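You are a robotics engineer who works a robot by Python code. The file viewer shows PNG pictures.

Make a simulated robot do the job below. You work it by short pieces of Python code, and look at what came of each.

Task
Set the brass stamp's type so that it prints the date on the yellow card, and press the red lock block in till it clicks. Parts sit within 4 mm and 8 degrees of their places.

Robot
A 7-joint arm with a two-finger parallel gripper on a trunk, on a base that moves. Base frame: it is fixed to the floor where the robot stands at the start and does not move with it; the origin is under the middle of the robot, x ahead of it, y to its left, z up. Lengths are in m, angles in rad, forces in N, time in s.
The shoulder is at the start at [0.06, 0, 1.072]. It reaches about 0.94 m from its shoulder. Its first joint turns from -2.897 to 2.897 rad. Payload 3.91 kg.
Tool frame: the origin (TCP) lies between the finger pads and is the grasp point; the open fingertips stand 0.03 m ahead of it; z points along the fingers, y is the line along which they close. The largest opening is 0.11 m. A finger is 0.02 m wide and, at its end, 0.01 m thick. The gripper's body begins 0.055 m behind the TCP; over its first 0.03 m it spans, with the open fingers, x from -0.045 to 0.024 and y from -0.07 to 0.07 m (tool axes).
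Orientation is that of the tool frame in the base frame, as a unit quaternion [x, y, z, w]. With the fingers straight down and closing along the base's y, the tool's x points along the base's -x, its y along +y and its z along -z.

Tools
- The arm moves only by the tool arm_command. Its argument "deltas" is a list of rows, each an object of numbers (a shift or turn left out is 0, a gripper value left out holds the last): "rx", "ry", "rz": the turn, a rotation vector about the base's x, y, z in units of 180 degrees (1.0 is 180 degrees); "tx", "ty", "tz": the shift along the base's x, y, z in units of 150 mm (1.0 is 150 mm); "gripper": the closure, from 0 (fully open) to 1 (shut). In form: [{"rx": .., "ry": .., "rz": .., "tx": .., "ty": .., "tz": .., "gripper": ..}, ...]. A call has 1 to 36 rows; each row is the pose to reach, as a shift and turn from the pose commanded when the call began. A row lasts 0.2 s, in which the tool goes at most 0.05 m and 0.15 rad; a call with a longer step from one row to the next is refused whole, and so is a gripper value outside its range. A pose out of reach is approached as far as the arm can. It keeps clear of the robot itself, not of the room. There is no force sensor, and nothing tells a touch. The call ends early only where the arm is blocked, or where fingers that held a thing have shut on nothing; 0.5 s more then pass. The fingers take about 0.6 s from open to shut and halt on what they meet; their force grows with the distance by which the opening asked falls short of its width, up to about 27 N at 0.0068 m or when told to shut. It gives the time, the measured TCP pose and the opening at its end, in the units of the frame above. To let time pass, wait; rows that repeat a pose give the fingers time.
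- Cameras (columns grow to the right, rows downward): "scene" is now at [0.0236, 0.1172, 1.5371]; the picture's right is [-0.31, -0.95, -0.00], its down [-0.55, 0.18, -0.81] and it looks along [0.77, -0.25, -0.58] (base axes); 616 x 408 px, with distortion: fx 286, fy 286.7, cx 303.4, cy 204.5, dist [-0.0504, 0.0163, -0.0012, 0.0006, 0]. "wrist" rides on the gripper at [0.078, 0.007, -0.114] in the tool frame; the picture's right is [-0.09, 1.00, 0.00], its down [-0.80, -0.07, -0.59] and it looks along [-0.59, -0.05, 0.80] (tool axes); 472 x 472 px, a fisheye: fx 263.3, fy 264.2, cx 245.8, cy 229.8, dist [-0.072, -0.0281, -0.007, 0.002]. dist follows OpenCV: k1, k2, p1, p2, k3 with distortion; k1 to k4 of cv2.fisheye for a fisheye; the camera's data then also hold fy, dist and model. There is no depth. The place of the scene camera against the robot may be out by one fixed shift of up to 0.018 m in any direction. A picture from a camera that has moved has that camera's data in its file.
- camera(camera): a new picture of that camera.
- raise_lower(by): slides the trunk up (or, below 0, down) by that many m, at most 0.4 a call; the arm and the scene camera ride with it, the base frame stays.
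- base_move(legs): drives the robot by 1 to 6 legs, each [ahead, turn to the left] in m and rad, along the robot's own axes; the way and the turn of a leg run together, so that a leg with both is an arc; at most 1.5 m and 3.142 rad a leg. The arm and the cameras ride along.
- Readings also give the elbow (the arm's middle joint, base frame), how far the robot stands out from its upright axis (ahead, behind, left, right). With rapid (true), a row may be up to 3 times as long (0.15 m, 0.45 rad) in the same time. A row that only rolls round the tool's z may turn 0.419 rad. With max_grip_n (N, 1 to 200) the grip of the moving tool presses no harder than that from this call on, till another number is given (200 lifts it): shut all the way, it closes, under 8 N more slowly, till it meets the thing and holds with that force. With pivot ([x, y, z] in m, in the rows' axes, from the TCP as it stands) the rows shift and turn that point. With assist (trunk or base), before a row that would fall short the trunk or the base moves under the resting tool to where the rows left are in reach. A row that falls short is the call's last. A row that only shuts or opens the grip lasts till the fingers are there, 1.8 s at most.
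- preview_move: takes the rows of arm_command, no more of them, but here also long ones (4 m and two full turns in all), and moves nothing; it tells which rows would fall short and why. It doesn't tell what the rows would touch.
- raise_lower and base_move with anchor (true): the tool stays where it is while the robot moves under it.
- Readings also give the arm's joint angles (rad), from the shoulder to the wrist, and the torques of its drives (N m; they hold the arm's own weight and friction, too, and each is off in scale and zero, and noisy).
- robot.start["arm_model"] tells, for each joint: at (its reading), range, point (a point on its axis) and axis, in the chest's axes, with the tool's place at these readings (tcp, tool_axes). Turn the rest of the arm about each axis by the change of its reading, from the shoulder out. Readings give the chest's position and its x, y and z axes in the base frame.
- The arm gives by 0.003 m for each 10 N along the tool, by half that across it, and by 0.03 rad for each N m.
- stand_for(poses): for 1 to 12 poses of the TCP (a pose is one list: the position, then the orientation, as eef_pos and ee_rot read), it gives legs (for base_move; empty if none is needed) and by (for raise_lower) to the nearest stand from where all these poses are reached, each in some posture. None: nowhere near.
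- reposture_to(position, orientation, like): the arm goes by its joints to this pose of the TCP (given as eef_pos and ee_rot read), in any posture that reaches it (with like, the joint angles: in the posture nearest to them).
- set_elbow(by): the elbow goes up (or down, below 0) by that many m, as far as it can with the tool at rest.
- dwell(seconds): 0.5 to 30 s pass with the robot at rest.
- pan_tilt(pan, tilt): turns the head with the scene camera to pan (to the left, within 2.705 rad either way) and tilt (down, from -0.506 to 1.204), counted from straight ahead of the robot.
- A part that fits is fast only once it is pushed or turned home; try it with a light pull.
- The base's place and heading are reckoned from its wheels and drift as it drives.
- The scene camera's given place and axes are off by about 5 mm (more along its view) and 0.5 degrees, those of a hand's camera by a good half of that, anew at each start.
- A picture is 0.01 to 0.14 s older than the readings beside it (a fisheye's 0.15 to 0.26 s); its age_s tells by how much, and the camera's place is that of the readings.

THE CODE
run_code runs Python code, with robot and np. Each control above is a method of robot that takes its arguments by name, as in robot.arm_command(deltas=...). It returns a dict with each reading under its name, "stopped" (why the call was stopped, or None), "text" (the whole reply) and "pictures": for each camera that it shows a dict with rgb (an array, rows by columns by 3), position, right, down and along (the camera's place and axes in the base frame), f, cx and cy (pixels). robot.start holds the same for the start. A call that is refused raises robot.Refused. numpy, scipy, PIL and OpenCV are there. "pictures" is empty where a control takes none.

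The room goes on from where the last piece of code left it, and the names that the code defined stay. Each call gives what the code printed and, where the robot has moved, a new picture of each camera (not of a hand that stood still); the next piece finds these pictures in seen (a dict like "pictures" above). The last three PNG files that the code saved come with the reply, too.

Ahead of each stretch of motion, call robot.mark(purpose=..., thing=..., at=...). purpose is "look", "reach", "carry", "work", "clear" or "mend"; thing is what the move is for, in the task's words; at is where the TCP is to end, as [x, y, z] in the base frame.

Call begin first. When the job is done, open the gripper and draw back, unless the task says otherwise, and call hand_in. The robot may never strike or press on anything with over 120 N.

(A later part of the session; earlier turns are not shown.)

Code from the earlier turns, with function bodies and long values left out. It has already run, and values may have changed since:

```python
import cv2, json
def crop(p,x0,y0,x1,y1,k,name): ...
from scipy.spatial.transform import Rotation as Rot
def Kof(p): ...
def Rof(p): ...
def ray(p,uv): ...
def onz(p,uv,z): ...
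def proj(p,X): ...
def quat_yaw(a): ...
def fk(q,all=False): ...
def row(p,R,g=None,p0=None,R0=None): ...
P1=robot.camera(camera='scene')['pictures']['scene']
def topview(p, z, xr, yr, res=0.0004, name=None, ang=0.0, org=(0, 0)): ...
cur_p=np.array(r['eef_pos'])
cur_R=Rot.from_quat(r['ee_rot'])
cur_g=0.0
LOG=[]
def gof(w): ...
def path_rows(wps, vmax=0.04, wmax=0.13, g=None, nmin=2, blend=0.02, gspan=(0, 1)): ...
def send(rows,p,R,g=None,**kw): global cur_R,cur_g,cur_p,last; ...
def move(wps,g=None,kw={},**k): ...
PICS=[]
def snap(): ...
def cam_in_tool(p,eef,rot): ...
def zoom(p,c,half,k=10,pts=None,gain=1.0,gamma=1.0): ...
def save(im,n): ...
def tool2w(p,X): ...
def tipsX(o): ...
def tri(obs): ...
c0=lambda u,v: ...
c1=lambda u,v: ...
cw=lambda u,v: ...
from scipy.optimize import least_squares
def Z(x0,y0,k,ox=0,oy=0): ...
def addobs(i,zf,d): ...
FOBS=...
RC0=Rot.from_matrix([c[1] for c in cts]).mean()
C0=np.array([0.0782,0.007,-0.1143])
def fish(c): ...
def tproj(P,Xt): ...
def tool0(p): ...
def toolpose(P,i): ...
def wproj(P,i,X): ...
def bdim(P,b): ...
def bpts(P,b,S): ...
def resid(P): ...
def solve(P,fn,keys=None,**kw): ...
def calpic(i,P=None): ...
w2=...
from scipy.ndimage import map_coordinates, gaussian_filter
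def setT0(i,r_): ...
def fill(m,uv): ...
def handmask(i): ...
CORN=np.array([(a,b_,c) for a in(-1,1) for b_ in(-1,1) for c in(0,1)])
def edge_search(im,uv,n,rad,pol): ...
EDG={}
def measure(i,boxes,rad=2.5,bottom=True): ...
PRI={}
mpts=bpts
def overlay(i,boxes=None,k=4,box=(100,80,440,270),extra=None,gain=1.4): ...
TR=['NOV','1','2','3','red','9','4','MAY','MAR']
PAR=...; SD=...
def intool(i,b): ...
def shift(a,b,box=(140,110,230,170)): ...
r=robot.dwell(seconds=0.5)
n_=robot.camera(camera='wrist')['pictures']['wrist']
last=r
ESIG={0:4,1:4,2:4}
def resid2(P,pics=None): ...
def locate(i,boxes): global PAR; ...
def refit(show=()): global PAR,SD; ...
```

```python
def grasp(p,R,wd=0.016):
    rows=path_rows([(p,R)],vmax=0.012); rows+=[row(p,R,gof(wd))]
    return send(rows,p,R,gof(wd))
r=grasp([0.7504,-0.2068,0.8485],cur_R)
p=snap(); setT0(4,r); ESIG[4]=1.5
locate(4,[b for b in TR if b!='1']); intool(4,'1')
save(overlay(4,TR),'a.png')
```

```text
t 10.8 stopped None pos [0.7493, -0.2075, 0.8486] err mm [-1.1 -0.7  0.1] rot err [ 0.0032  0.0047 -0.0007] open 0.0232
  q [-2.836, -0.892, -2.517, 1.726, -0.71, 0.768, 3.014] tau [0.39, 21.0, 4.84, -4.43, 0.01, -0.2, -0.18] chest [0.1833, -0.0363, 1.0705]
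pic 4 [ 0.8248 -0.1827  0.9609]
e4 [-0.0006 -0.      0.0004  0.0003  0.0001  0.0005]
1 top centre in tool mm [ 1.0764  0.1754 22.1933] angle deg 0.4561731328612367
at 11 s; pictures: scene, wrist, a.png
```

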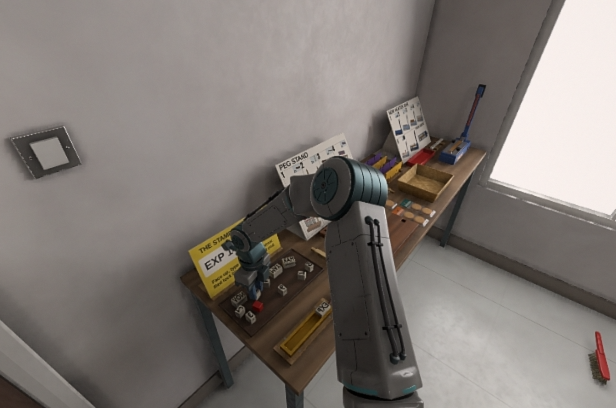

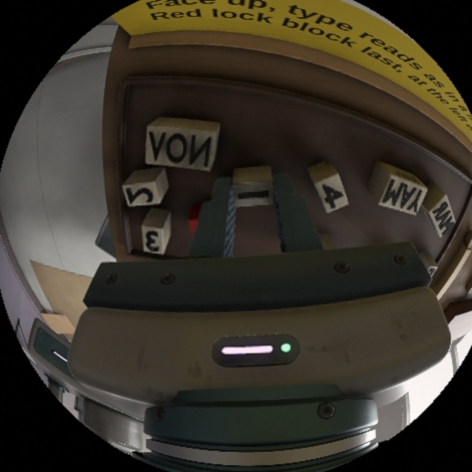

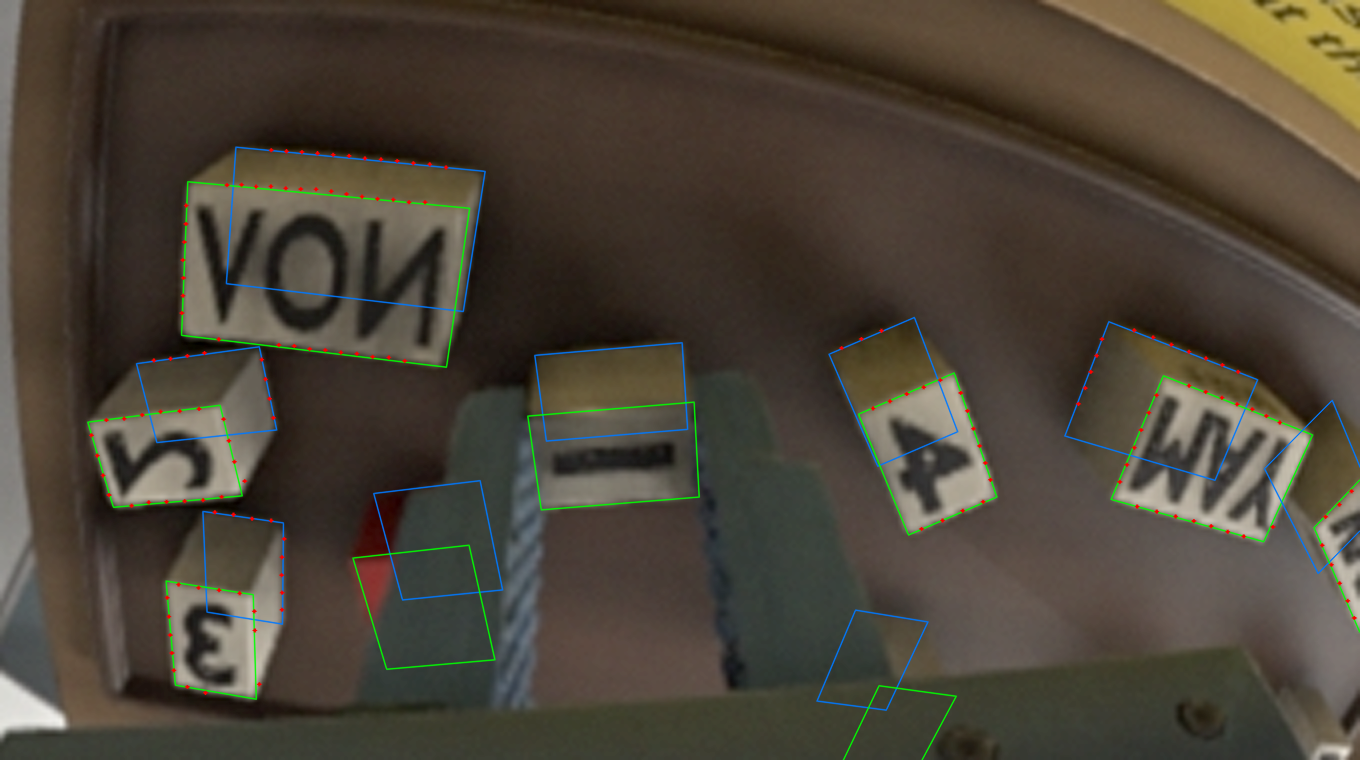

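```python
refit(['z0','ct','cr'])
sc={'NOV':(350,580),'1':(456,550),'2':(358,655),'3':(415,690),'red':(463,628),'9':(608,523),'4':(513,484),'MAY':(569,410),'MAR':(651,360)}
Xs=np.array([bpts(PAR,b,(0,0,1))[0] for b in sc]); U=np.array([c1(*v) for v in sc.values()])
def adj(p,x):
    q=dict(p); q['position']=p['position']+x[:3]; M=Rot.from_rotvec(x[3:]).as_matrix()@Rof(p); q['right'],q['down'],q['along']=M.T; return q
o=least_squares(lambda x:np.r_[(proj(adj(P1,x),Xs)-U).ravel()/0.3,x[:3]/0.01,x[3:]/0.009],np.zeros(6)); print(o.x,o.fun); SCX=o.x
P1c=adj(P1,SCX); zl=Z(135,35,6); zr=Z(160,150,6,660); w0=calpic(0)
for n,a_,b_ in[('screw',zl(147,381),(718,908)),('screw',zl(524,301),(630,830)),('BL',zl(437,127),(598,878)),('FL',zl(143,203),(665,922)),('EXP',zr(992,528),(855,648))]:
    print(n,tri([(w0,a_),(P1c,c1(*b_))]))
for z in(0.815,0.82,0.825): print(z,onz(w0,[zl(143,203),zl(437,127),zl(198,243),zl(391,200),zr(1137,612)],z))
for z in(0.83,0.835): print(z,onz(w0,[zr(1042,412),zr(1081,622),zr(930,640)],z))
```

```text
rms 0.5 859
z0 [0.804] [0.0016]
ct [-0.0019 -0.0046  0.0011] [0.0007 0.0005 0.0011]
cr [-0.0012 -0.0068  0.0049] [0.0024 0.003  0.0029]
[ 0.0012 -0.0128 -0.0042 -0.0018  0.0036 -0.0011] [ 0.7633  1.6541 -1.5952  0.1015 -0.7831 -0.72    1.832  -0.4581 -0.7229
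 -1.7962  1.1688  1.5954 -1.5739 -0.2546  1.2368  0.5279 -0.3067 -0.5685
  0.1238 -1.2804 -0.4183 -0.1961  0.4036 -0.1261]
screw (array([ 0.5348, -0.1917,  0.805 ]), [array([-0.3,  1.2]), array([-0.4,  0.2])])
screw (array([ 0.5867, -0.185 ,  0.8067]), [array([-0.6,  1.3]), array([-0.5,  0.2])])
BL (array([ 0.5765, -0.1591,  0.8124]), [array([-0.9,  1.5]), array([-0.6,  0.1])])
FL (array([ 0.5399, -0.1655,  0.8195]), [array([-1.1,  2.4]), array([-0.8,  0.3])])
EXP (array([ 0.5774, -0.3166,  0.8258]), [array([-0., -0.]), array([-0., -0.])])
0.815 [[ 0.5392 -0.1635  0.815 ]
 [ 0.5776 -0.158   0.815 ]
 [ 0.5466 -0.1708  0.815 ]
 [ 0.5717 -0.168   0.815 ]
 [ 0.5988 -0.3431  0.815 ]]
0.82 [[ 0.541  -0.1636  0.82  ]
 [ 0.5783 -0.1582  0.82  ]
 [ 0.5481 -0.1707  0.82  ]
 [ 0.5726 -0.1679  0.82  ]
 [ 0.599  -0.3386  0.82  ]]
0.825 [[ 0.5427 -0.1637  0.825 ]
 [ 0.5791 -0.1585  0.825 ]
 [ 0.5497 -0.1706  0.825 ]
 [ 0.5735 -0.1679  0.825 ]
 [ 0.5992 -0.3341  0.825 ]]
0.83 [[ 0.5867 -0.2924  0.83  ]
 [ 0.5907 -0.3318  0.83  ]
 [ 0.5664 -0.3361  0.83  ]]
0.835 [[ 0.5872 -0.289   0.835 ]
 [ 0.5911 -0.3273  0.835 ]
 [ 0.5675 -0.3315  0.835 ]]
at 11 s; pictures: none, as the robot has not moved
```

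```python
AH=0.114; RH=quat_yaw(np.pi/2+AH)
robot.mark(purpose="carry",thing='type "1"',at=[0.574,-0.287,0.851])
def settle_snap(held=None):
    global last
    r=robot.dwell(seconds=0.5); last=r; LOG.append((cur_p.copy(),cur_R,r)); p=snap(); i=len(PICS)-1; setT0(i,r); p['held']=held
    print('T0',p['T0'][0],'rot err',(p['T0'][1]*cur_R.inv()).as_rotvec(),'tau',r['joint torques']); return i
r=move([(cur_p+[0,0,0.048],cur_R),([0.573,-0.281,0.896],RH),([0.573,-0.281,0.873],RH)],blend=0.015)
i=settle_snap('1'); crop(PICS[i],130,20,370,270,4,'a.png')
```

```text
t 14.1 stopped None pos [0.5725, -0.2819, 0.8723] err mm [-0.5 -0.9 -0.7] rot err [-0.0028 -0.0002 -0.0036] open 0.0229
  q [-2.138, -0.845, -2.096, 2.203, -1.122, 0.803, 1.859] tau [0.16, 15.26, 6.06, -2.44, -0.07, -0.25, -0.16] chest [0.1831, -0.0364, 1.0701]
pic 5 [ 0.5705 -0.2018  0.9863]
T0 [ 0.5724 -0.2805  0.8725] rot err [-0.002   0.     -0.0048] tau [0.51, 15.97, 6.31, -2.35, -0.05, -0.18, -0.18]
at 15 s; pictures: scene, wrist, a.png
```

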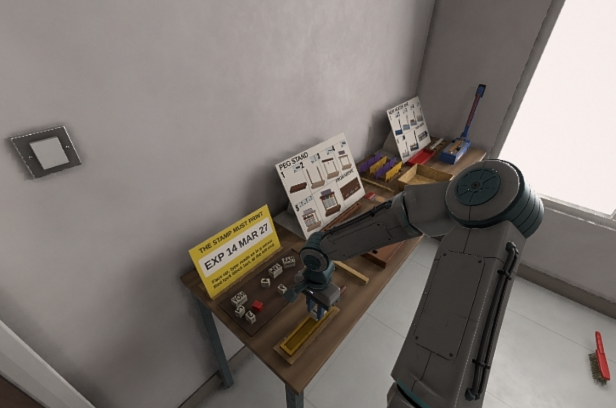

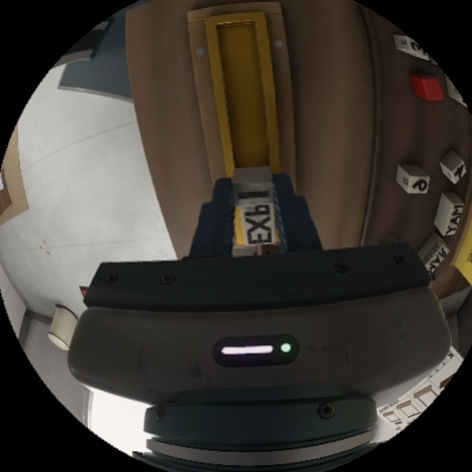

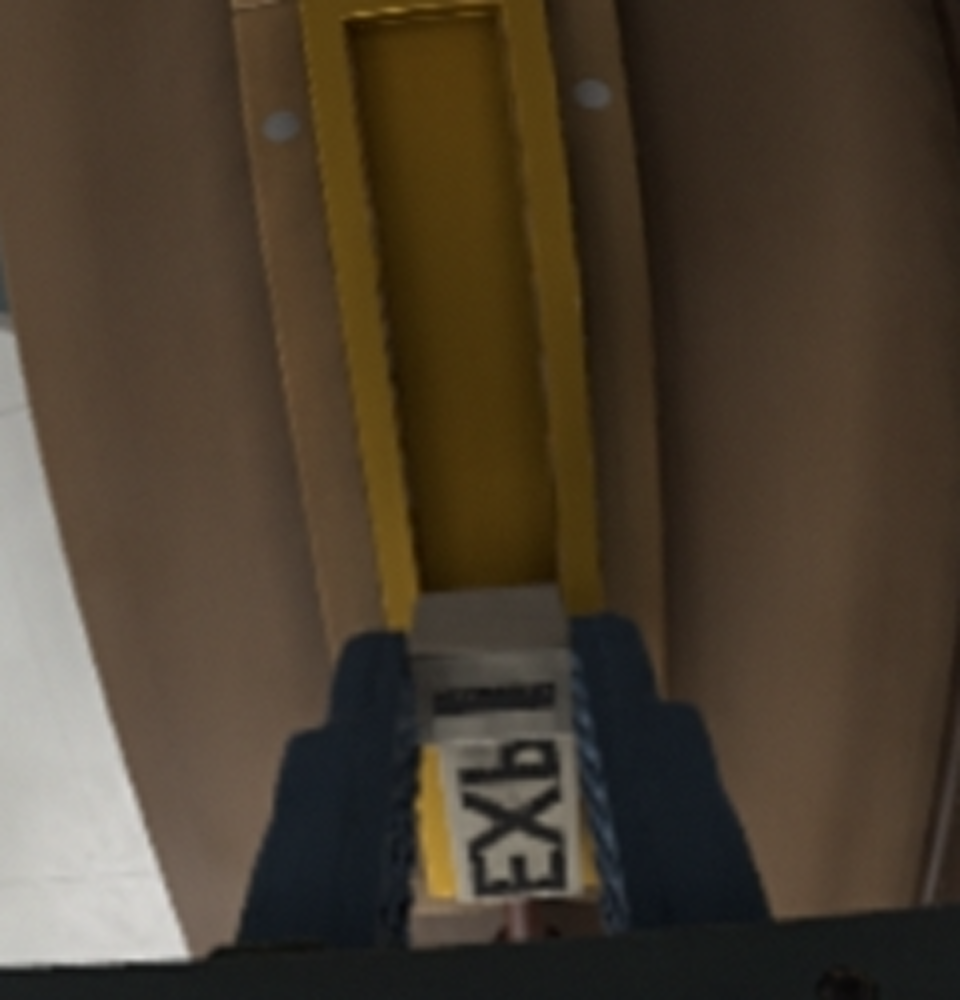

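```python
def bpts(P,b,S):
    S=np.atleast_2d(np.array(S,float)); d=bdim(P,b); x,y,a=P['b'+b]; c,s_=np.cos(a),np.sin(a)
    u=S[:,0]*d[0]/2; l=S[:,1]*d[1]/2
    return np.stack([x+c*u-s_*l,y+s_*u+c*l,P['zf' if b.endswith('*') else 'z0'][0]+S[:,2]*d[2]],1)
# holder: H = x,y of left outer end centre, angle, rail z ; Hd = outer half width, inner half width, outer length
def hpts(P,S):
    S=np.atleast_2d(np.array(S,float)); x,y,a,z=P['H']; ow,iw,L=P['Hd']; c,s_=np.cos(a),np.sin(a)
    u=S[:,0]*ow+S[:,1]*iw; l=-S[:,2]*L-S[:,3]*(ow-iw)
    return np.stack([x+c*u-s_*l,y+s_*u+c*l,np.full(len(S),z)],1)
def mpts(P,b,S): return hpts(P,S) if b=='H' else bpts(P,b,S)
def toH(X,P=None):
    P=PAR if P is None else P; x,y,a,z=P['H']; X=np.atleast_2d(X); c,s_=np.cos(a),np.sin(a); d=X-[x,y,z]
    return np.stack([c*d[:,0]+s_*d[:,1],-s_*d[:,0]+c*d[:,1],d[:,2]],1)
def dirH(v):
    a=PAR['H'][2]; return Rot.from_euler('z',a).apply(v)
PAR['H']=np.array([0.5588,-0.1608,0.114,0.817]); PAR['Hd']=np.array([0.019,0.013,0.184]); PAR['zf']=np.array([0.807]); PAR['bEXP*']=np.array([0.577,-0.3148,0.114])
def measureH(i,rad=2.5):
    p=PICS[i]; im=gaussian_filter(p['rgb'].astype(float),(0.5,0.5,0)); m=handmask(i)
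    for b in p.get('boxes',[]):
        if b.endswith('*'):
            mm=np.zeros((472,472),np.uint8); fill(mm,wproj(PAR,i,bpts(PAR,b,CORN))); m|=cv2.dilate(mm,np.ones((7,7),np.uint8))
    out=[]; po=np.array([-.5,-.4,.7]); pi_=np.array([-.5,-.5,0])
    E=[((sg,0,t,0),(sg*1.1,0,t,0),po,0.5) for sg in(-1,1) for t in np.linspace(.03,.97,24)]+[((0,sg,t,0),(0,sg*.9,t,0),pi_,0.7) for sg in(-1,1) for t in np.linspace(.06,.72,16)]
    E+=[((t,0,0,0),(t,0,-.01,0),po,0.7) for t in np.linspace(-.8,.8,6)]+[((0,t,0,1),(0,t,.01,1),pi_,0.5) for t in np.linspace(-.7,.7,6)]+[((t,0,1,0),(t,0,1.01,0),po,0.5) for t in(-.85,.85)]
    for S,S2,pol,sg in E:
        uv=wproj(PAR,i,hpts(PAR,S))[0]; o2=wproj(PAR,i,hpts(PAR,S2))[0]-uv
        St=np.array(S,float); St[2 if S[2]==S2[2] else 0]+=.01; d=wproj(PAR,i,hpts(PAR,St))[0]-uv; n=np.array([-d[1],d[0]])/np.linalg.norm(d)
        if n@o2<0: n=-n
        if not(6<uv[0]<465 and 6<uv[1]<465) or np.hypot(*(uv-[245.8,229.8]))>240 or m[int(round(uv[1])),int(round(uv[0]))]: continue
        q=edge_search(im,uv,n,rad,pol)
        if q is not None: out.append((S,q,n,sg))
    if out: EDG[(i,'H')]=tuple(np.array(x) for x in zip(*out))
TR5=[b for b in TR if b!='1']
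locate(5,TR5)
for rad in(4,2.5,2):
    measure(0,TR+['EXP*'],min(rad,3)); measure(5,TR5+['EXP*'],min(rad,3)); measureH(0,rad); measureH(5,rad)
    PAR,_,o=solve(PAR,lambda P:resid2(P,[0,5]),['H','Hd','zf','bEXP*'])
refit(['ct','cr','z0','dim','H','Hd','zf','bEXP*','e0','e3','e4','e5'])
def hlines(i): return [wproj(PAR,i,hpts(PAR,[(a,b_,t,0) for t in np.linspace(0,1,20)])) for a,b_ in((1,0),(-1,0),(0,1),(0,-1))]+[wproj(PAR,i,hpts(PAR,[(-1,0,t,k),(0,0,t,k),(1,0,t,k)])) for t,k in((0,0),(0,1),(1,0))]
save(np.hstack([overlay(0,box=(140,5,270,265),extra=hlines(0)),overlay(5,box=(180,5,320,265),extra=hlines(5))]),'a.png')
save(zoom(PICS[5],(255,205),50,10,gain=1.5,gamma=.8),'b.png')
```

```text
e5 [ 0.0002  0.0007 -0.0003  0.0026  0.0023 -0.0008]
rms 0.519 1105
ct [-0.0021 -0.0043  0.0007] [0.0006 0.0004 0.001 ]
cr [ 0.0009 -0.0044  0.0047] [0.0019 0.0023 0.0027]
z0 [0.804] [0.001]
dim [0.024  0.0161 0.0401 0.0221] [0.0001 0.0001 0.0002 0.0002]
H [ 0.5586 -0.1631  0.1219  0.8187] [0.0007 0.0007 0.003  0.0015]
Hd [0.0188 0.0122 0.2087] [0.0001 0.0001 0.0439]
zf [0.8105] [0.0034]
bEXP* [ 0.577  -0.3129  0.1259] [0.0006 0.0028 0.0138]
e0 [ 0.0003 -0.0001 -0.0002  0.0017  0.0051 -0.0017] [0.0006 0.0006 0.0006 0.0032 0.0034 0.0018]
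e3 [ 0.0001 -0.0003 -0.0001 -0.0005  0.0002  0.0006] [0.0005 0.0005 0.0004 0.0014 0.0014 0.0013]
e4 [-0.0004 -0.0002  0.0004 -0.0004  0.0004  0.001 ] [0.0005 0.0005 0.0004 0.0017 0.002  0.0014]
e5 [-0.      0.0003 -0.0001  0.0006  0.0009 -0.0007] [0.0006 0.0006 0.0005 0.0016 0.0017 0.0015]
at 15 s; pictures: a.png, b.png
```

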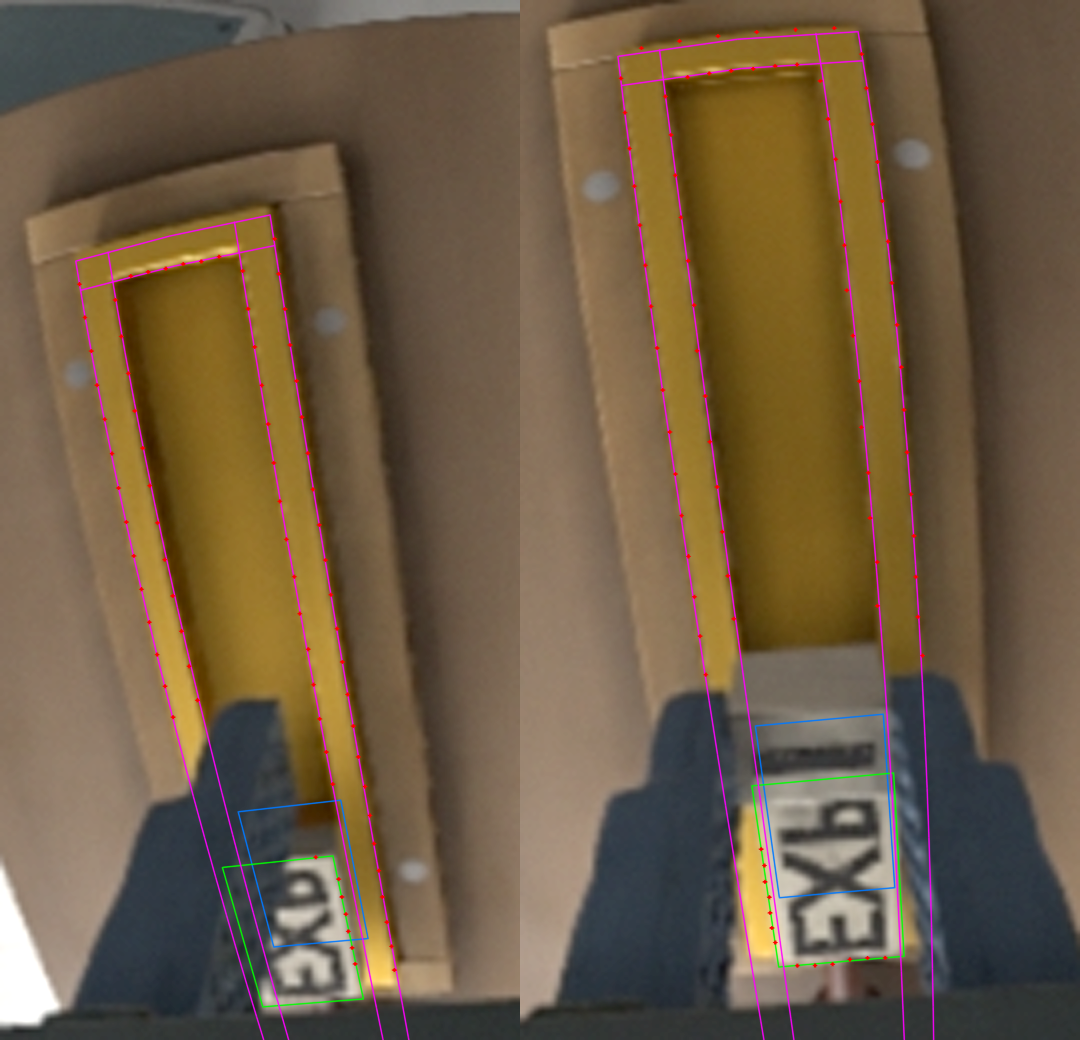

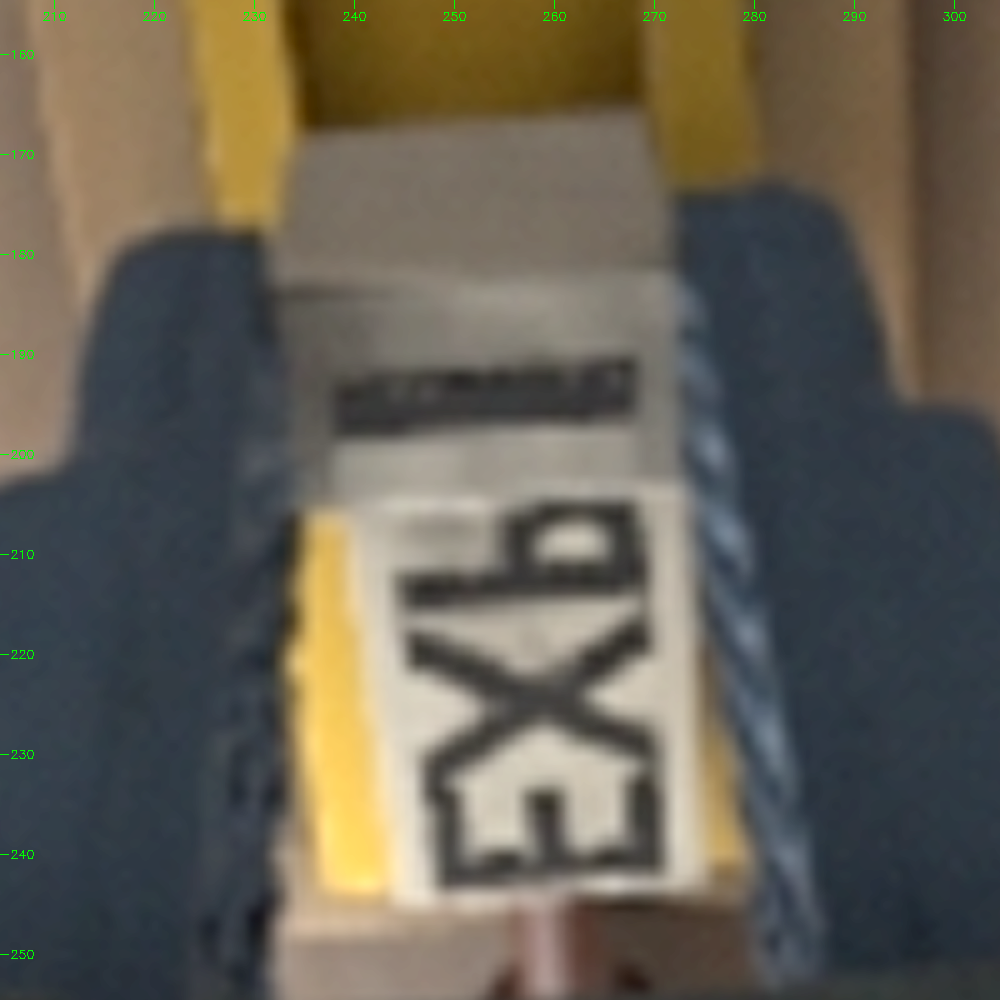

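```python
def mpts(P,b,S):
    b=b.split('#')[0]
    return hpts(P,S) if b=='H' else bpts(P,b,S)
def addpts(i,b,L,sg=0.3):
    out=[(S,uv,n,sg) for S,uv in L for n in((1.,0),(0,1.))]; EDG[(i,b+'#')]=tuple(np.array(x,float) for x in zip(*out))
z5=Z(205,155,10)
addpts(5,'EXP*',[((-1,-1,1),z5(393,907)),((1,-1,1),z5(702,888))])
addpts(0,'EXP*',[((1,1,1),zr(1042,412)),((1,-1,1),zr(1081,623))],0.4)
addpts(0,'H',[((1,0,1,0),zr(1137,612))],0.4)
EDG[(5,'H#')]=(np.array([[-.85,0,1,0.]]),np.array([z5(350,895)]),np.array([[0.06,1.]]),np.array([0.3]))
PAR['Hd'][2]=0.18
for i in(0,5): measureH(i,2)
refit(['ct','cr','z0','dim','H','Hd','zf','bEXP*','e0','e5'])
print('EXP in H',toH(bpts(PAR,'EXP*',[(0,1,1),(0,-1,1),(0,1,0)]))*1000)
# held piece: pose in the tool = top centre (x,y,z) and pitch about the tool's y
def heldpts(b,h,S):
    S=np.atleast_2d(np.array(S,float)); d=bdim(PAR,b)
    return h[:3]+Rot.from_rotvec([0,h[3],0]).apply(np.stack([S[:,1]*d[1]/2,S[:,0]*d[0]/2,(1-S[:,2])*d[2]],1))
Sx=[(-1,1,0),(1,1,0),(-1,1,1),(1,1,1),(-1,-1,1),(1,-1,1)]; U=np.array([z5(*v) for v in[(298,130),(645,108),(270,292),(677,267),(300,507),(690,480)]])
intool(4,'1'); t,R=toolpose(PAR,4); h0=np.r_[R.inv().apply(bpts(PAR,'1',(0,0,1))[0]-t),0]
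o=least_squares(lambda h:np.r_[(tproj(PAR,heldpts('1',h,Sx))-U).ravel()/.4,(h-h0)/[.001,.001,.0003,.02]],h0,x_scale=1e-3); HELD=o.x; print(HELD,o.fun)
def heldH(i,b,h):
    t,R=toolpose(PAR,i); X=toH(t+R.apply(heldpts(b,h,[(0,0,0),(0,0,1),(0,1,0),(0,-1,0)])))*1000
    print('bottom centre',X[0],'top centre',X[1],'yaw deg',np.degrees(np.arctan2(-(X[2]-X[3])[0],(X[2]-X[3])[1])),'right bottom edge l',X[3][1]); return X
heldH(5,'1',HELD);
```

```text
rms 0.53 1116
ct [-0.0021 -0.0043  0.0007] [0.0006 0.0004 0.001 ]
cr [ 0.0008 -0.0043  0.0047] [0.0019 0.0022 0.0026]
z0 [0.804] [0.001]
dim [0.024  0.016  0.0401 0.0221] [0.0001 0.0001 0.0002 0.0002]
H [ 0.5586 -0.1631  0.1219  0.8185] [0.0007 0.0007 0.0031 0.0014]
Hd [0.0188 0.0122 0.1803] [0.0001 0.0001 0.0012]
zf [0.8088] [0.0018]
bEXP* [ 0.577  -0.3141  0.1145] [0.0006 0.0014 0.0089]
e0 [ 0.0004 -0.0001 -0.0001  0.0015  0.0062 -0.0016] [0.0006 0.0006 0.0005 0.0031 0.0031 0.0018]
e5 [-0.      0.0003 -0.0001  0.0006  0.0009 -0.0007] [0.0006 0.0006 0.0005 0.0016 0.0017 0.0015]
EXP in H [[   0.0017 -131.983    12.3459]
 [  -0.2931 -172.0874   12.3459]
 [   0.0017 -131.983    -9.7354]]
1 top centre in tool mm [ 1.0336  0.1961 22.2573] angle deg 0.5111691188468688
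[0.0009 0.0001 0.0227 0.0208] [-3.4971  0.3237  1.6836 -1.464  -0.4666 -1.0222  1.4782 -2.8851 -0.0401
  3.2149  0.7646  2.4944 -0.1242 -0.1359  1.5762  1.0384]
bottom centre [  -0.535  -116.5125    9.0074] top centre [  -0.5167 -116.9429   31.0845] yaw deg -0.7720288432808121 right bottom edge l -124.53510446386066
at 15 s; pictures: none, as the robot has not moved
```

```python
RH=quat_yaw(np.pi/2+0.126)
r=move([(cur_p+dirH([0.00055,-0.006,-0.007]),RH)],vmax=0.01)
i=settle_snap('1')
def locateH(i,boxes):
    global PAR
    for rad in(4,2.5,2):
        measure(i,boxes,min(rad,3)); measureH(i,rad); PAR,_,o=solve(PAR,lambda P:resid2(P,[i]),['e%d'%i])
    t,R=toolpose(PAR,i); print('e%d'%i,PAR['e%d'%i],'seen-cmd mm',(t-PICS[i]['cmd'][0])*1000,(R*PICS[i]['cmd'][1].inv()).as_rotvec())
locateH(i,TR5+['EXP*']); heldH(i,'1',HELD)
def hview(i,b,h,name='a.png'):
    ex=hlines(i)+[tproj(PAR,heldpts(b,h,[(-1,-1,t),(-1,1,t),(1,1,t),(1,-1,t),(-1,-1,t)])) for t in(0,1)]
    save(np.hstack([overlay(i,box=(205,130,305,230),k=7,extra=ex),zoom(PICS[i],(255,180),50,7,gain=1.5,gamma=.8)]),name)
hview(i,'1',HELD)
```

```text
t 15.7 stopped None pos [0.5749, -0.286, 0.8656] err mm [ 0.6245  0.8886 -0.4   ] rot err [ 0.  0. -0.] open 0.0229
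  q [-2.143, -0.867, -2.114, 2.185, -1.14, 0.803, 1.836] tau [0.77, 16.23, 6.04, -2.14, -0.1, -0.25, -0.16] chest [0.1833, -0.0366, 1.07]
pic 6 [ 0.5709 -0.2093  0.9797]
T0 [ 0.5743 -0.2867  0.8656] rot err [-0.0024 -0.0006  0.0003] tau [1.09, 16.32, 6.53, -2.09, -0.01, -0.19, -0.1]
e6 [ 0.0004  0.0006 -0.0006  0.0013  0.0016  0.0003] seen-cmd mm [ 0.4094  0.7059 -1.0538] [-0.0011  0.001   0.0005]
bottom centre [   0.9892 -122.7675    1.5987] top centre [   1.0166 -123.2041   23.6756] yaw deg 0.265437774791348 right bottom edge l -130.79061060435671
at 16 s; pictures: scene, wrist, a.png
```

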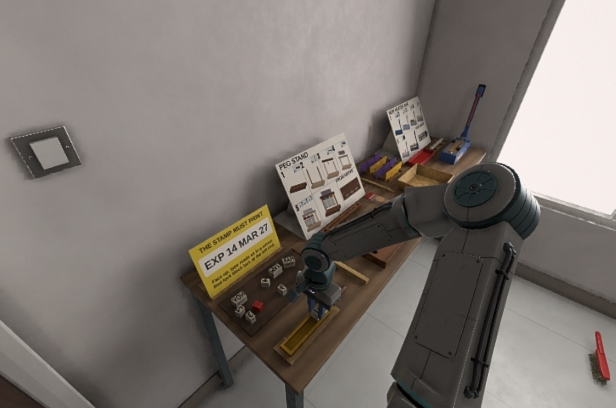

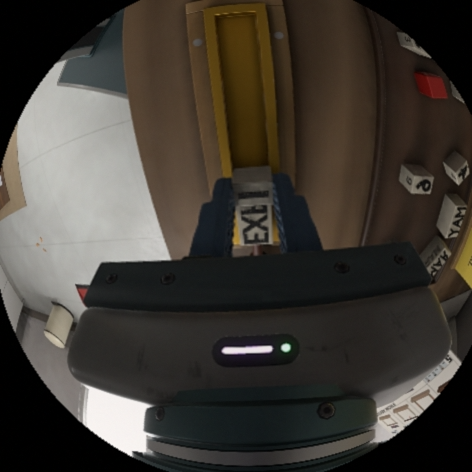

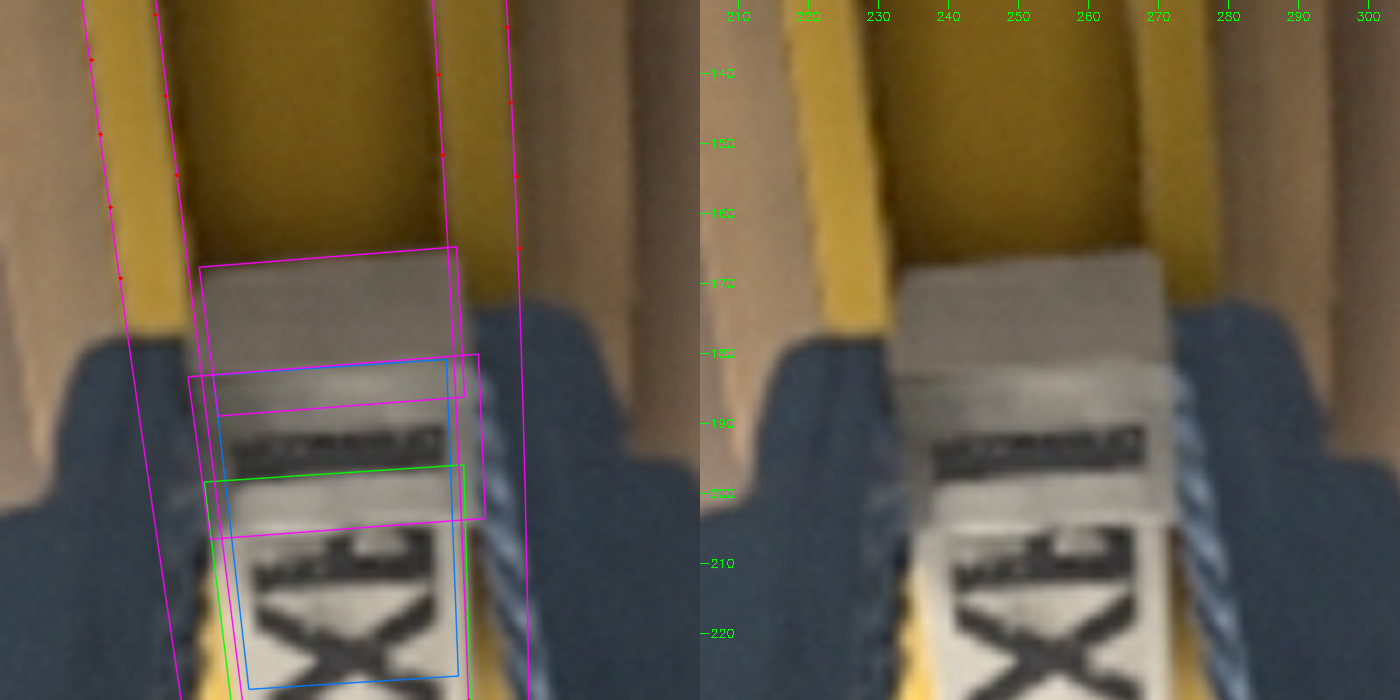

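```python
def steps(ds,R=None,g=None,**kw):
    R=cur_R if R is None else R
    ps=[cur_p+dirH(np.array(d)/1000) for d in ds]
    return send([row(p_,R,g) for p_ in ps],ps[-1],R,g,**kw)
r=steps([(-0.85,0,-0.3),(-0.85,0,-2.5),(-0.85,0,-5.5)])
i=settle_snap('1'); locateH(i,TR5+['EXP*']); heldH(i,'1',HELD); hview(i,'1',HELD)
```

```text
t 17.2 stopped None pos [0.5742, -0.2857, 0.8606] err mm [0.7682 1.292  0.1   ] rot err [-0.0013 -0.0015  0.0028] open 0.0229
  q [-2.15, -0.871, -2.124, 2.19, -1.154, 0.794, 1.848] tau [1.5, 14.89, 5.28, -2.65, -0.07, -0.2, -0.27] chest [0.1832, -0.0364, 1.0701]
pic 7 [ 0.5698 -0.2074  0.9744]
T0 [ 0.5734 -0.286   0.8604] rot err [-0.0014 -0.0001  0.0023] tau [0.83, 15.23, 5.53, -2.13, -0.04, -0.09, -0.21]
e7 [ 0.0001 -0.      0.0003  0.0007  0.0012 -0.001 ] seen-cmd mm [-0.0061  0.9632  0.2693] [-0.0007  0.0011  0.0013]
bottom centre [  -0.2456 -122.4415   -2.5776] top centre [  -0.2165 -122.888    19.4991] yaw deg 0.3095969669885104 right bottom edge l -130.46456504864514
at 18 s; pictures: scene, wrist, a.png
```

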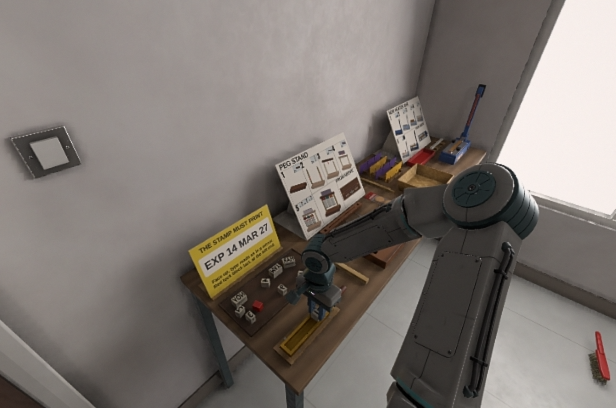

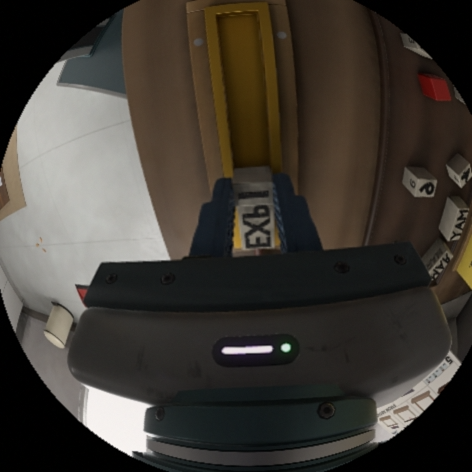

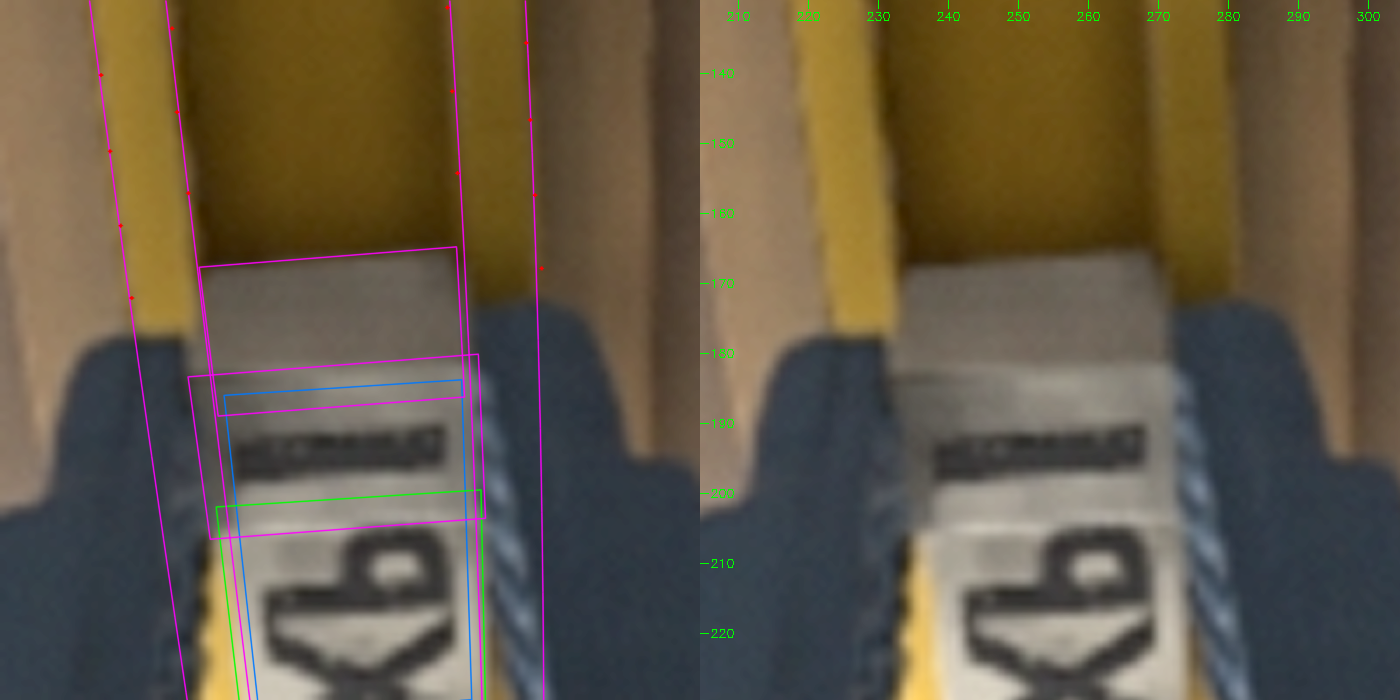

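```python
r=steps([(0.1,-0.5,-4),(0.1,-1.6,-6.6),(0.1,-2.2,-7.3)])
i=settle_snap('1'); locateH(i,TR5+['EXP*']); heldH(i,'1',HELD); hview(i,'1',HELD)
```

```text
t 18.5 stopped None pos [0.5742, -0.2856, 0.8605] err mm [0.4015 3.5635 7.3   ] rot err [-0.0041 -0.0017  0.0028] open 0.0229
  q [-2.152, -0.874, -2.128, 2.185, -1.157, 0.796, 1.848] tau [1.25, 10.77, 0.52, -2.37, -0.94, -0.46, -0.22] chest [0.182, -0.0362, 1.0725]
pic 8 [ 0.5698 -0.2072  0.9745]
T0 [ 0.5738 -0.2868  0.8588] rot err [-0.0056 -0.0014  0.0021] tau [1.76, 11.25, 0.78, -2.0, -0.93, -0.55, -0.21]
e8 [-0.0004  0.0009  0.0018  0.0017  0.0017 -0.0011] seen-cmd mm [-0.4253  3.2453  7.3596] [-0.0039  0.0003  0.001 ]
bottom centre [  -0.2652 -122.474    -2.7916] top centre [  -0.2454 -122.8472   19.2865] yaw deg 0.29205133867628885 right bottom edge l -130.49751205594848
at 19 s; pictures: scene, wrist, a.png
```

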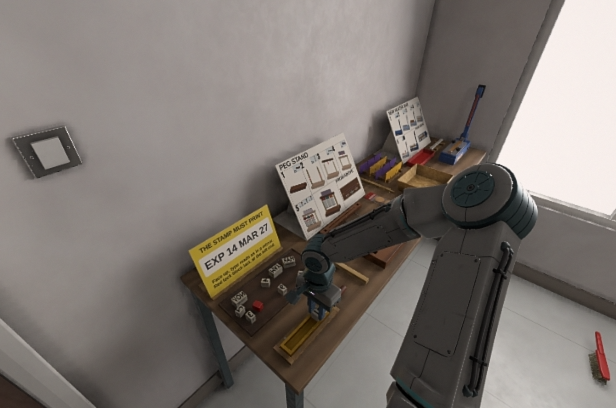

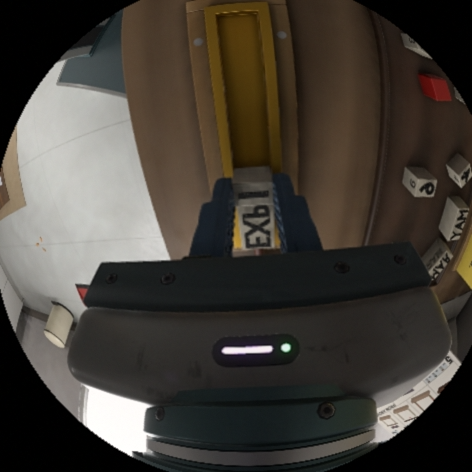

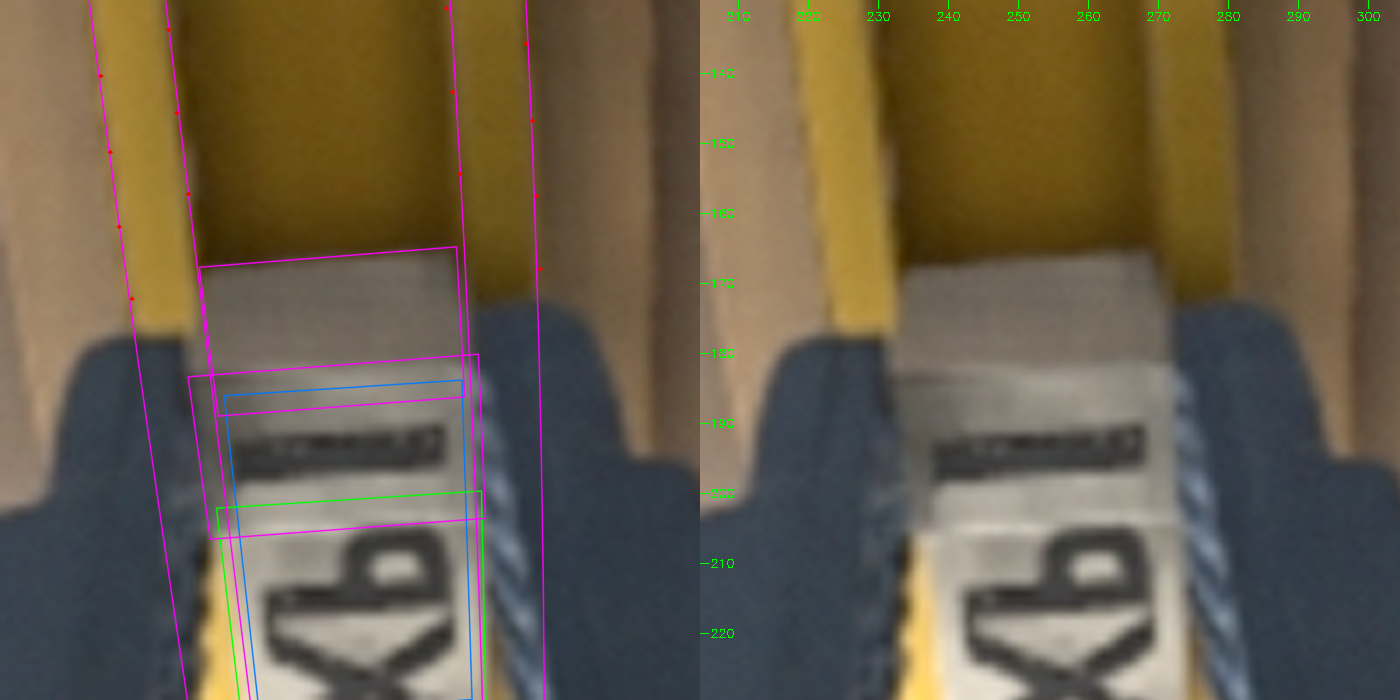

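```python
ESIG[8]=4
robot.mark(purpose="mend",thing='type "1"',at=[0.573,-0.283,0.853])
r=steps([(0,2.2,8.8),(0,5.0,8.8),(0,5.0,5),(0,5.0,1.0)])
i=settle_snap('1'); locateH(i,TR5+['EXP*']); heldH(i,'1',HELD); hview(i,'1',HELD)
```

```text
t 20.1 stopped None pos [0.5733, -0.2832, 0.855] err mm [0.1094 1.0006 0.8   ] rot err [0.     0.     0.0028] open 0.0229
  q [-2.161, -0.88, -2.138, 2.194, -1.171, 0.784, 1.868] tau [0.68, 16.33, 5.92, -1.5, -0.14, -0.24, -0.1] chest [0.1838, -0.0359, 1.0717]
pic 9 [ 0.5686 -0.2049  0.9688]
T0 [ 0.5724 -0.2831  0.8546] rot err [-0.0002 -0.0001  0.0014] tau [0.77, 16.14, 6.36, -2.25, -0.02, -0.16, -0.21]
e9 [ 0.0006 -0.0001  0.0003  0.0004  0.0005 -0.0013] seen-cmd mm [-0.1029  1.0315  0.6887] [0.0001 0.0004 0.    ]
bottom centre [  -0.1951 -119.5296   -8.4572] top centre [  -0.1846 -119.992    13.6192] yaw deg 0.23676860527491514 right bottom edge l -127.55253505264095
at 21 s; pictures: scene, wrist, a.png
```

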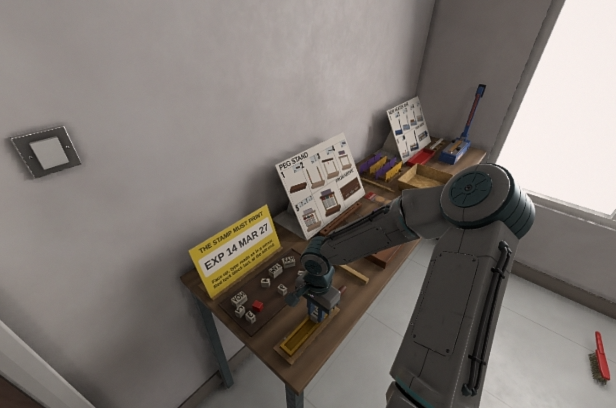

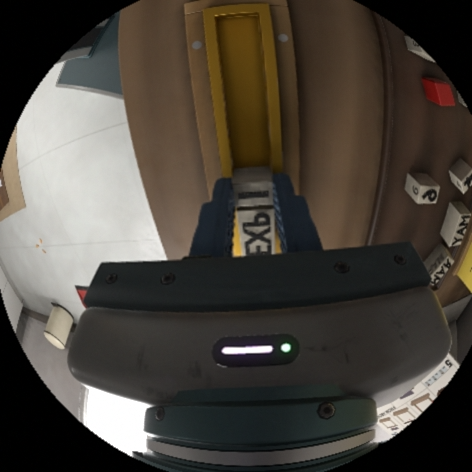

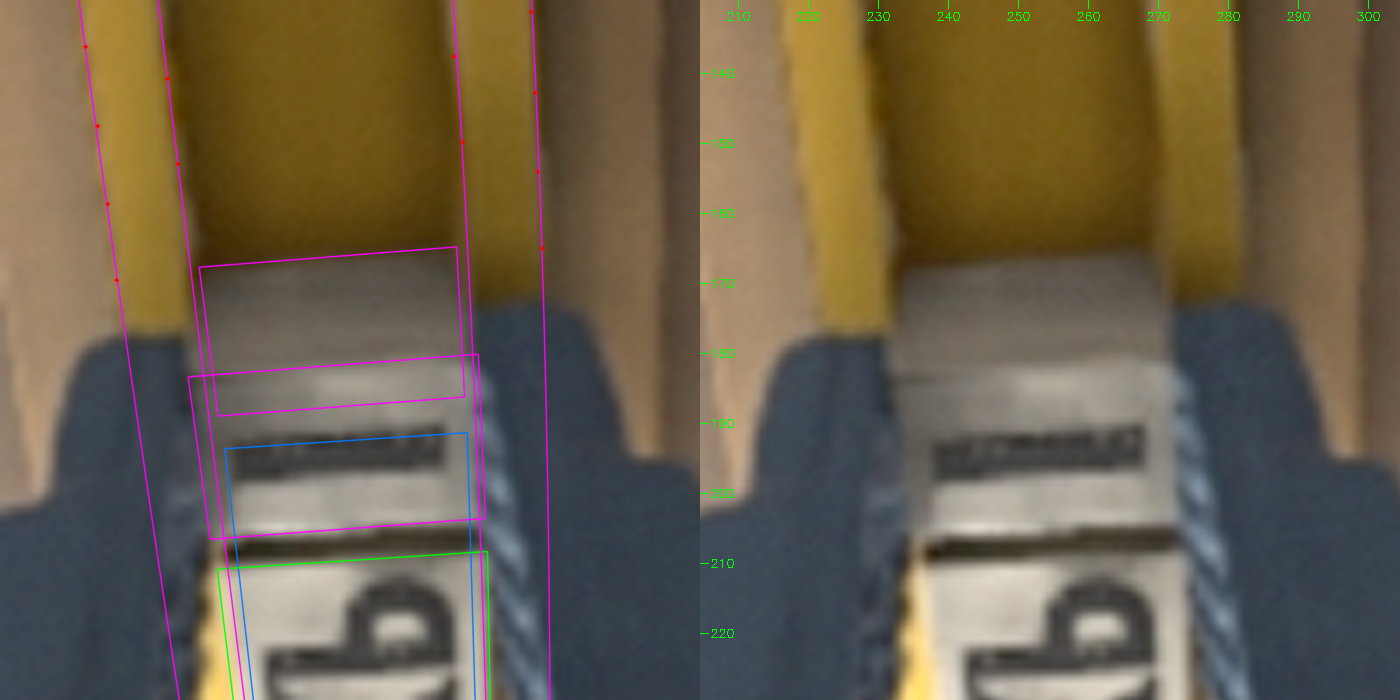

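```python
refit(['z0','H','Hd','zf','bEXP*','b4'])
def gpose(b,off,z):
    x,y,a=PAR['b'+b]; return np.array([x-np.sin(a)*off,y+np.cos(a)*off,z]),quat_yaw(a+np.pi/2)
def release_and_go(b,off,name,dz=-0.0006,hover=0.862,ow=0.037,zt=0.885):
    global cur_p,cur_g
    p=cur_p+[0,0,dz]
    robot.mark(purpose="clear",thing=name[0],at=[float(p[0]),float(p[1]),float(p[2])])
    send([row(p,cur_R),row(p,cur_R,gof(ow))],p,cur_R,gof(ow))
    gp,gR=gpose(b,off,hover)
    robot.mark(purpose="reach",thing=name[1],at=[float(gp[0]),float(gp[1]),0.848])
    wps=[(np.r_[cur_p[:2],zt],cur_R),(np.r_[gp[:2],zt],gR),(gp,gR)]
    pv=robot.preview_move(deltas=path_rows(wps,blend=0.012)); print(pv['text'])
    assert 'every row' in pv['text']
    r=move(wps,blend=0.012); snap(); i=len(PICS)-1; setT0(i,r); ESIG[i]=4; return i
i=release_and_go('4',0.0035,('type "1"','type "4"'))
locate(i,TR5); intool(i,'4'); print(toolpose(PAR,i)[0]-cur_p); save(overlay(i,k=3,box=(20,20,460,280)),'a.png')
```

```text
rms 0.562 1688
z0 [0.8037] [0.001]
H [ 0.5583 -0.1632  0.1223  0.8185] [0.0005 0.0006 0.0026 0.0012]
Hd [0.0188 0.0122 0.1804] [0.0001 0.0001 0.001 ]
zf [0.8075] [0.0013]
bEXP* [ 0.5767 -0.3154  0.1201] [0.0004 0.0009 0.0077]
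b4 [ 0.7656 -0.2525  0.7928] [0.0005 0.0005 0.0092]
t 21.3 stopped None pos [0.5738, -0.2829, 0.8539] err mm [0.6094 1.3006 0.3   ] rot err [0.     0.     0.0028] open 0.037
  q [-2.162, -0.881, -2.14, 2.196, -1.175, 0.782, 1.869] tau [0.69, 16.09, 5.81, -2.26, -0.03, -0.17, -0.15] chest [0.1837, -0.0358, 1.0717]
every row is in reach
t 23.3 stopped None pos [0.7655, -0.2491, 0.8642] err mm [2.3532 0.9545 2.2   ] rot err [-0.0003  0.0045  0.0003] open 0.037
  q [-2.55, -1.155, -2.054, 1.618, -1.126, 1.117, 1.18] tau [1.25, 21.99, 9.06, -2.01, -0.06, -0.22, -0.1] chest [0.1839, -0.0359, 1.0717]
pic 10 [ 0.7131 -0.1891  0.9764]
e10 [-0.0003  0.0001  0.0059 -0.0016  0.0014 -0.0041]
4 top centre in tool mm [-4.2044 -0.9769 42.8291] angle deg 0.2577313418273504
[0.0005 0.0013 0.0066]
at 23 s; pictures: scene, wrist, a.png
```

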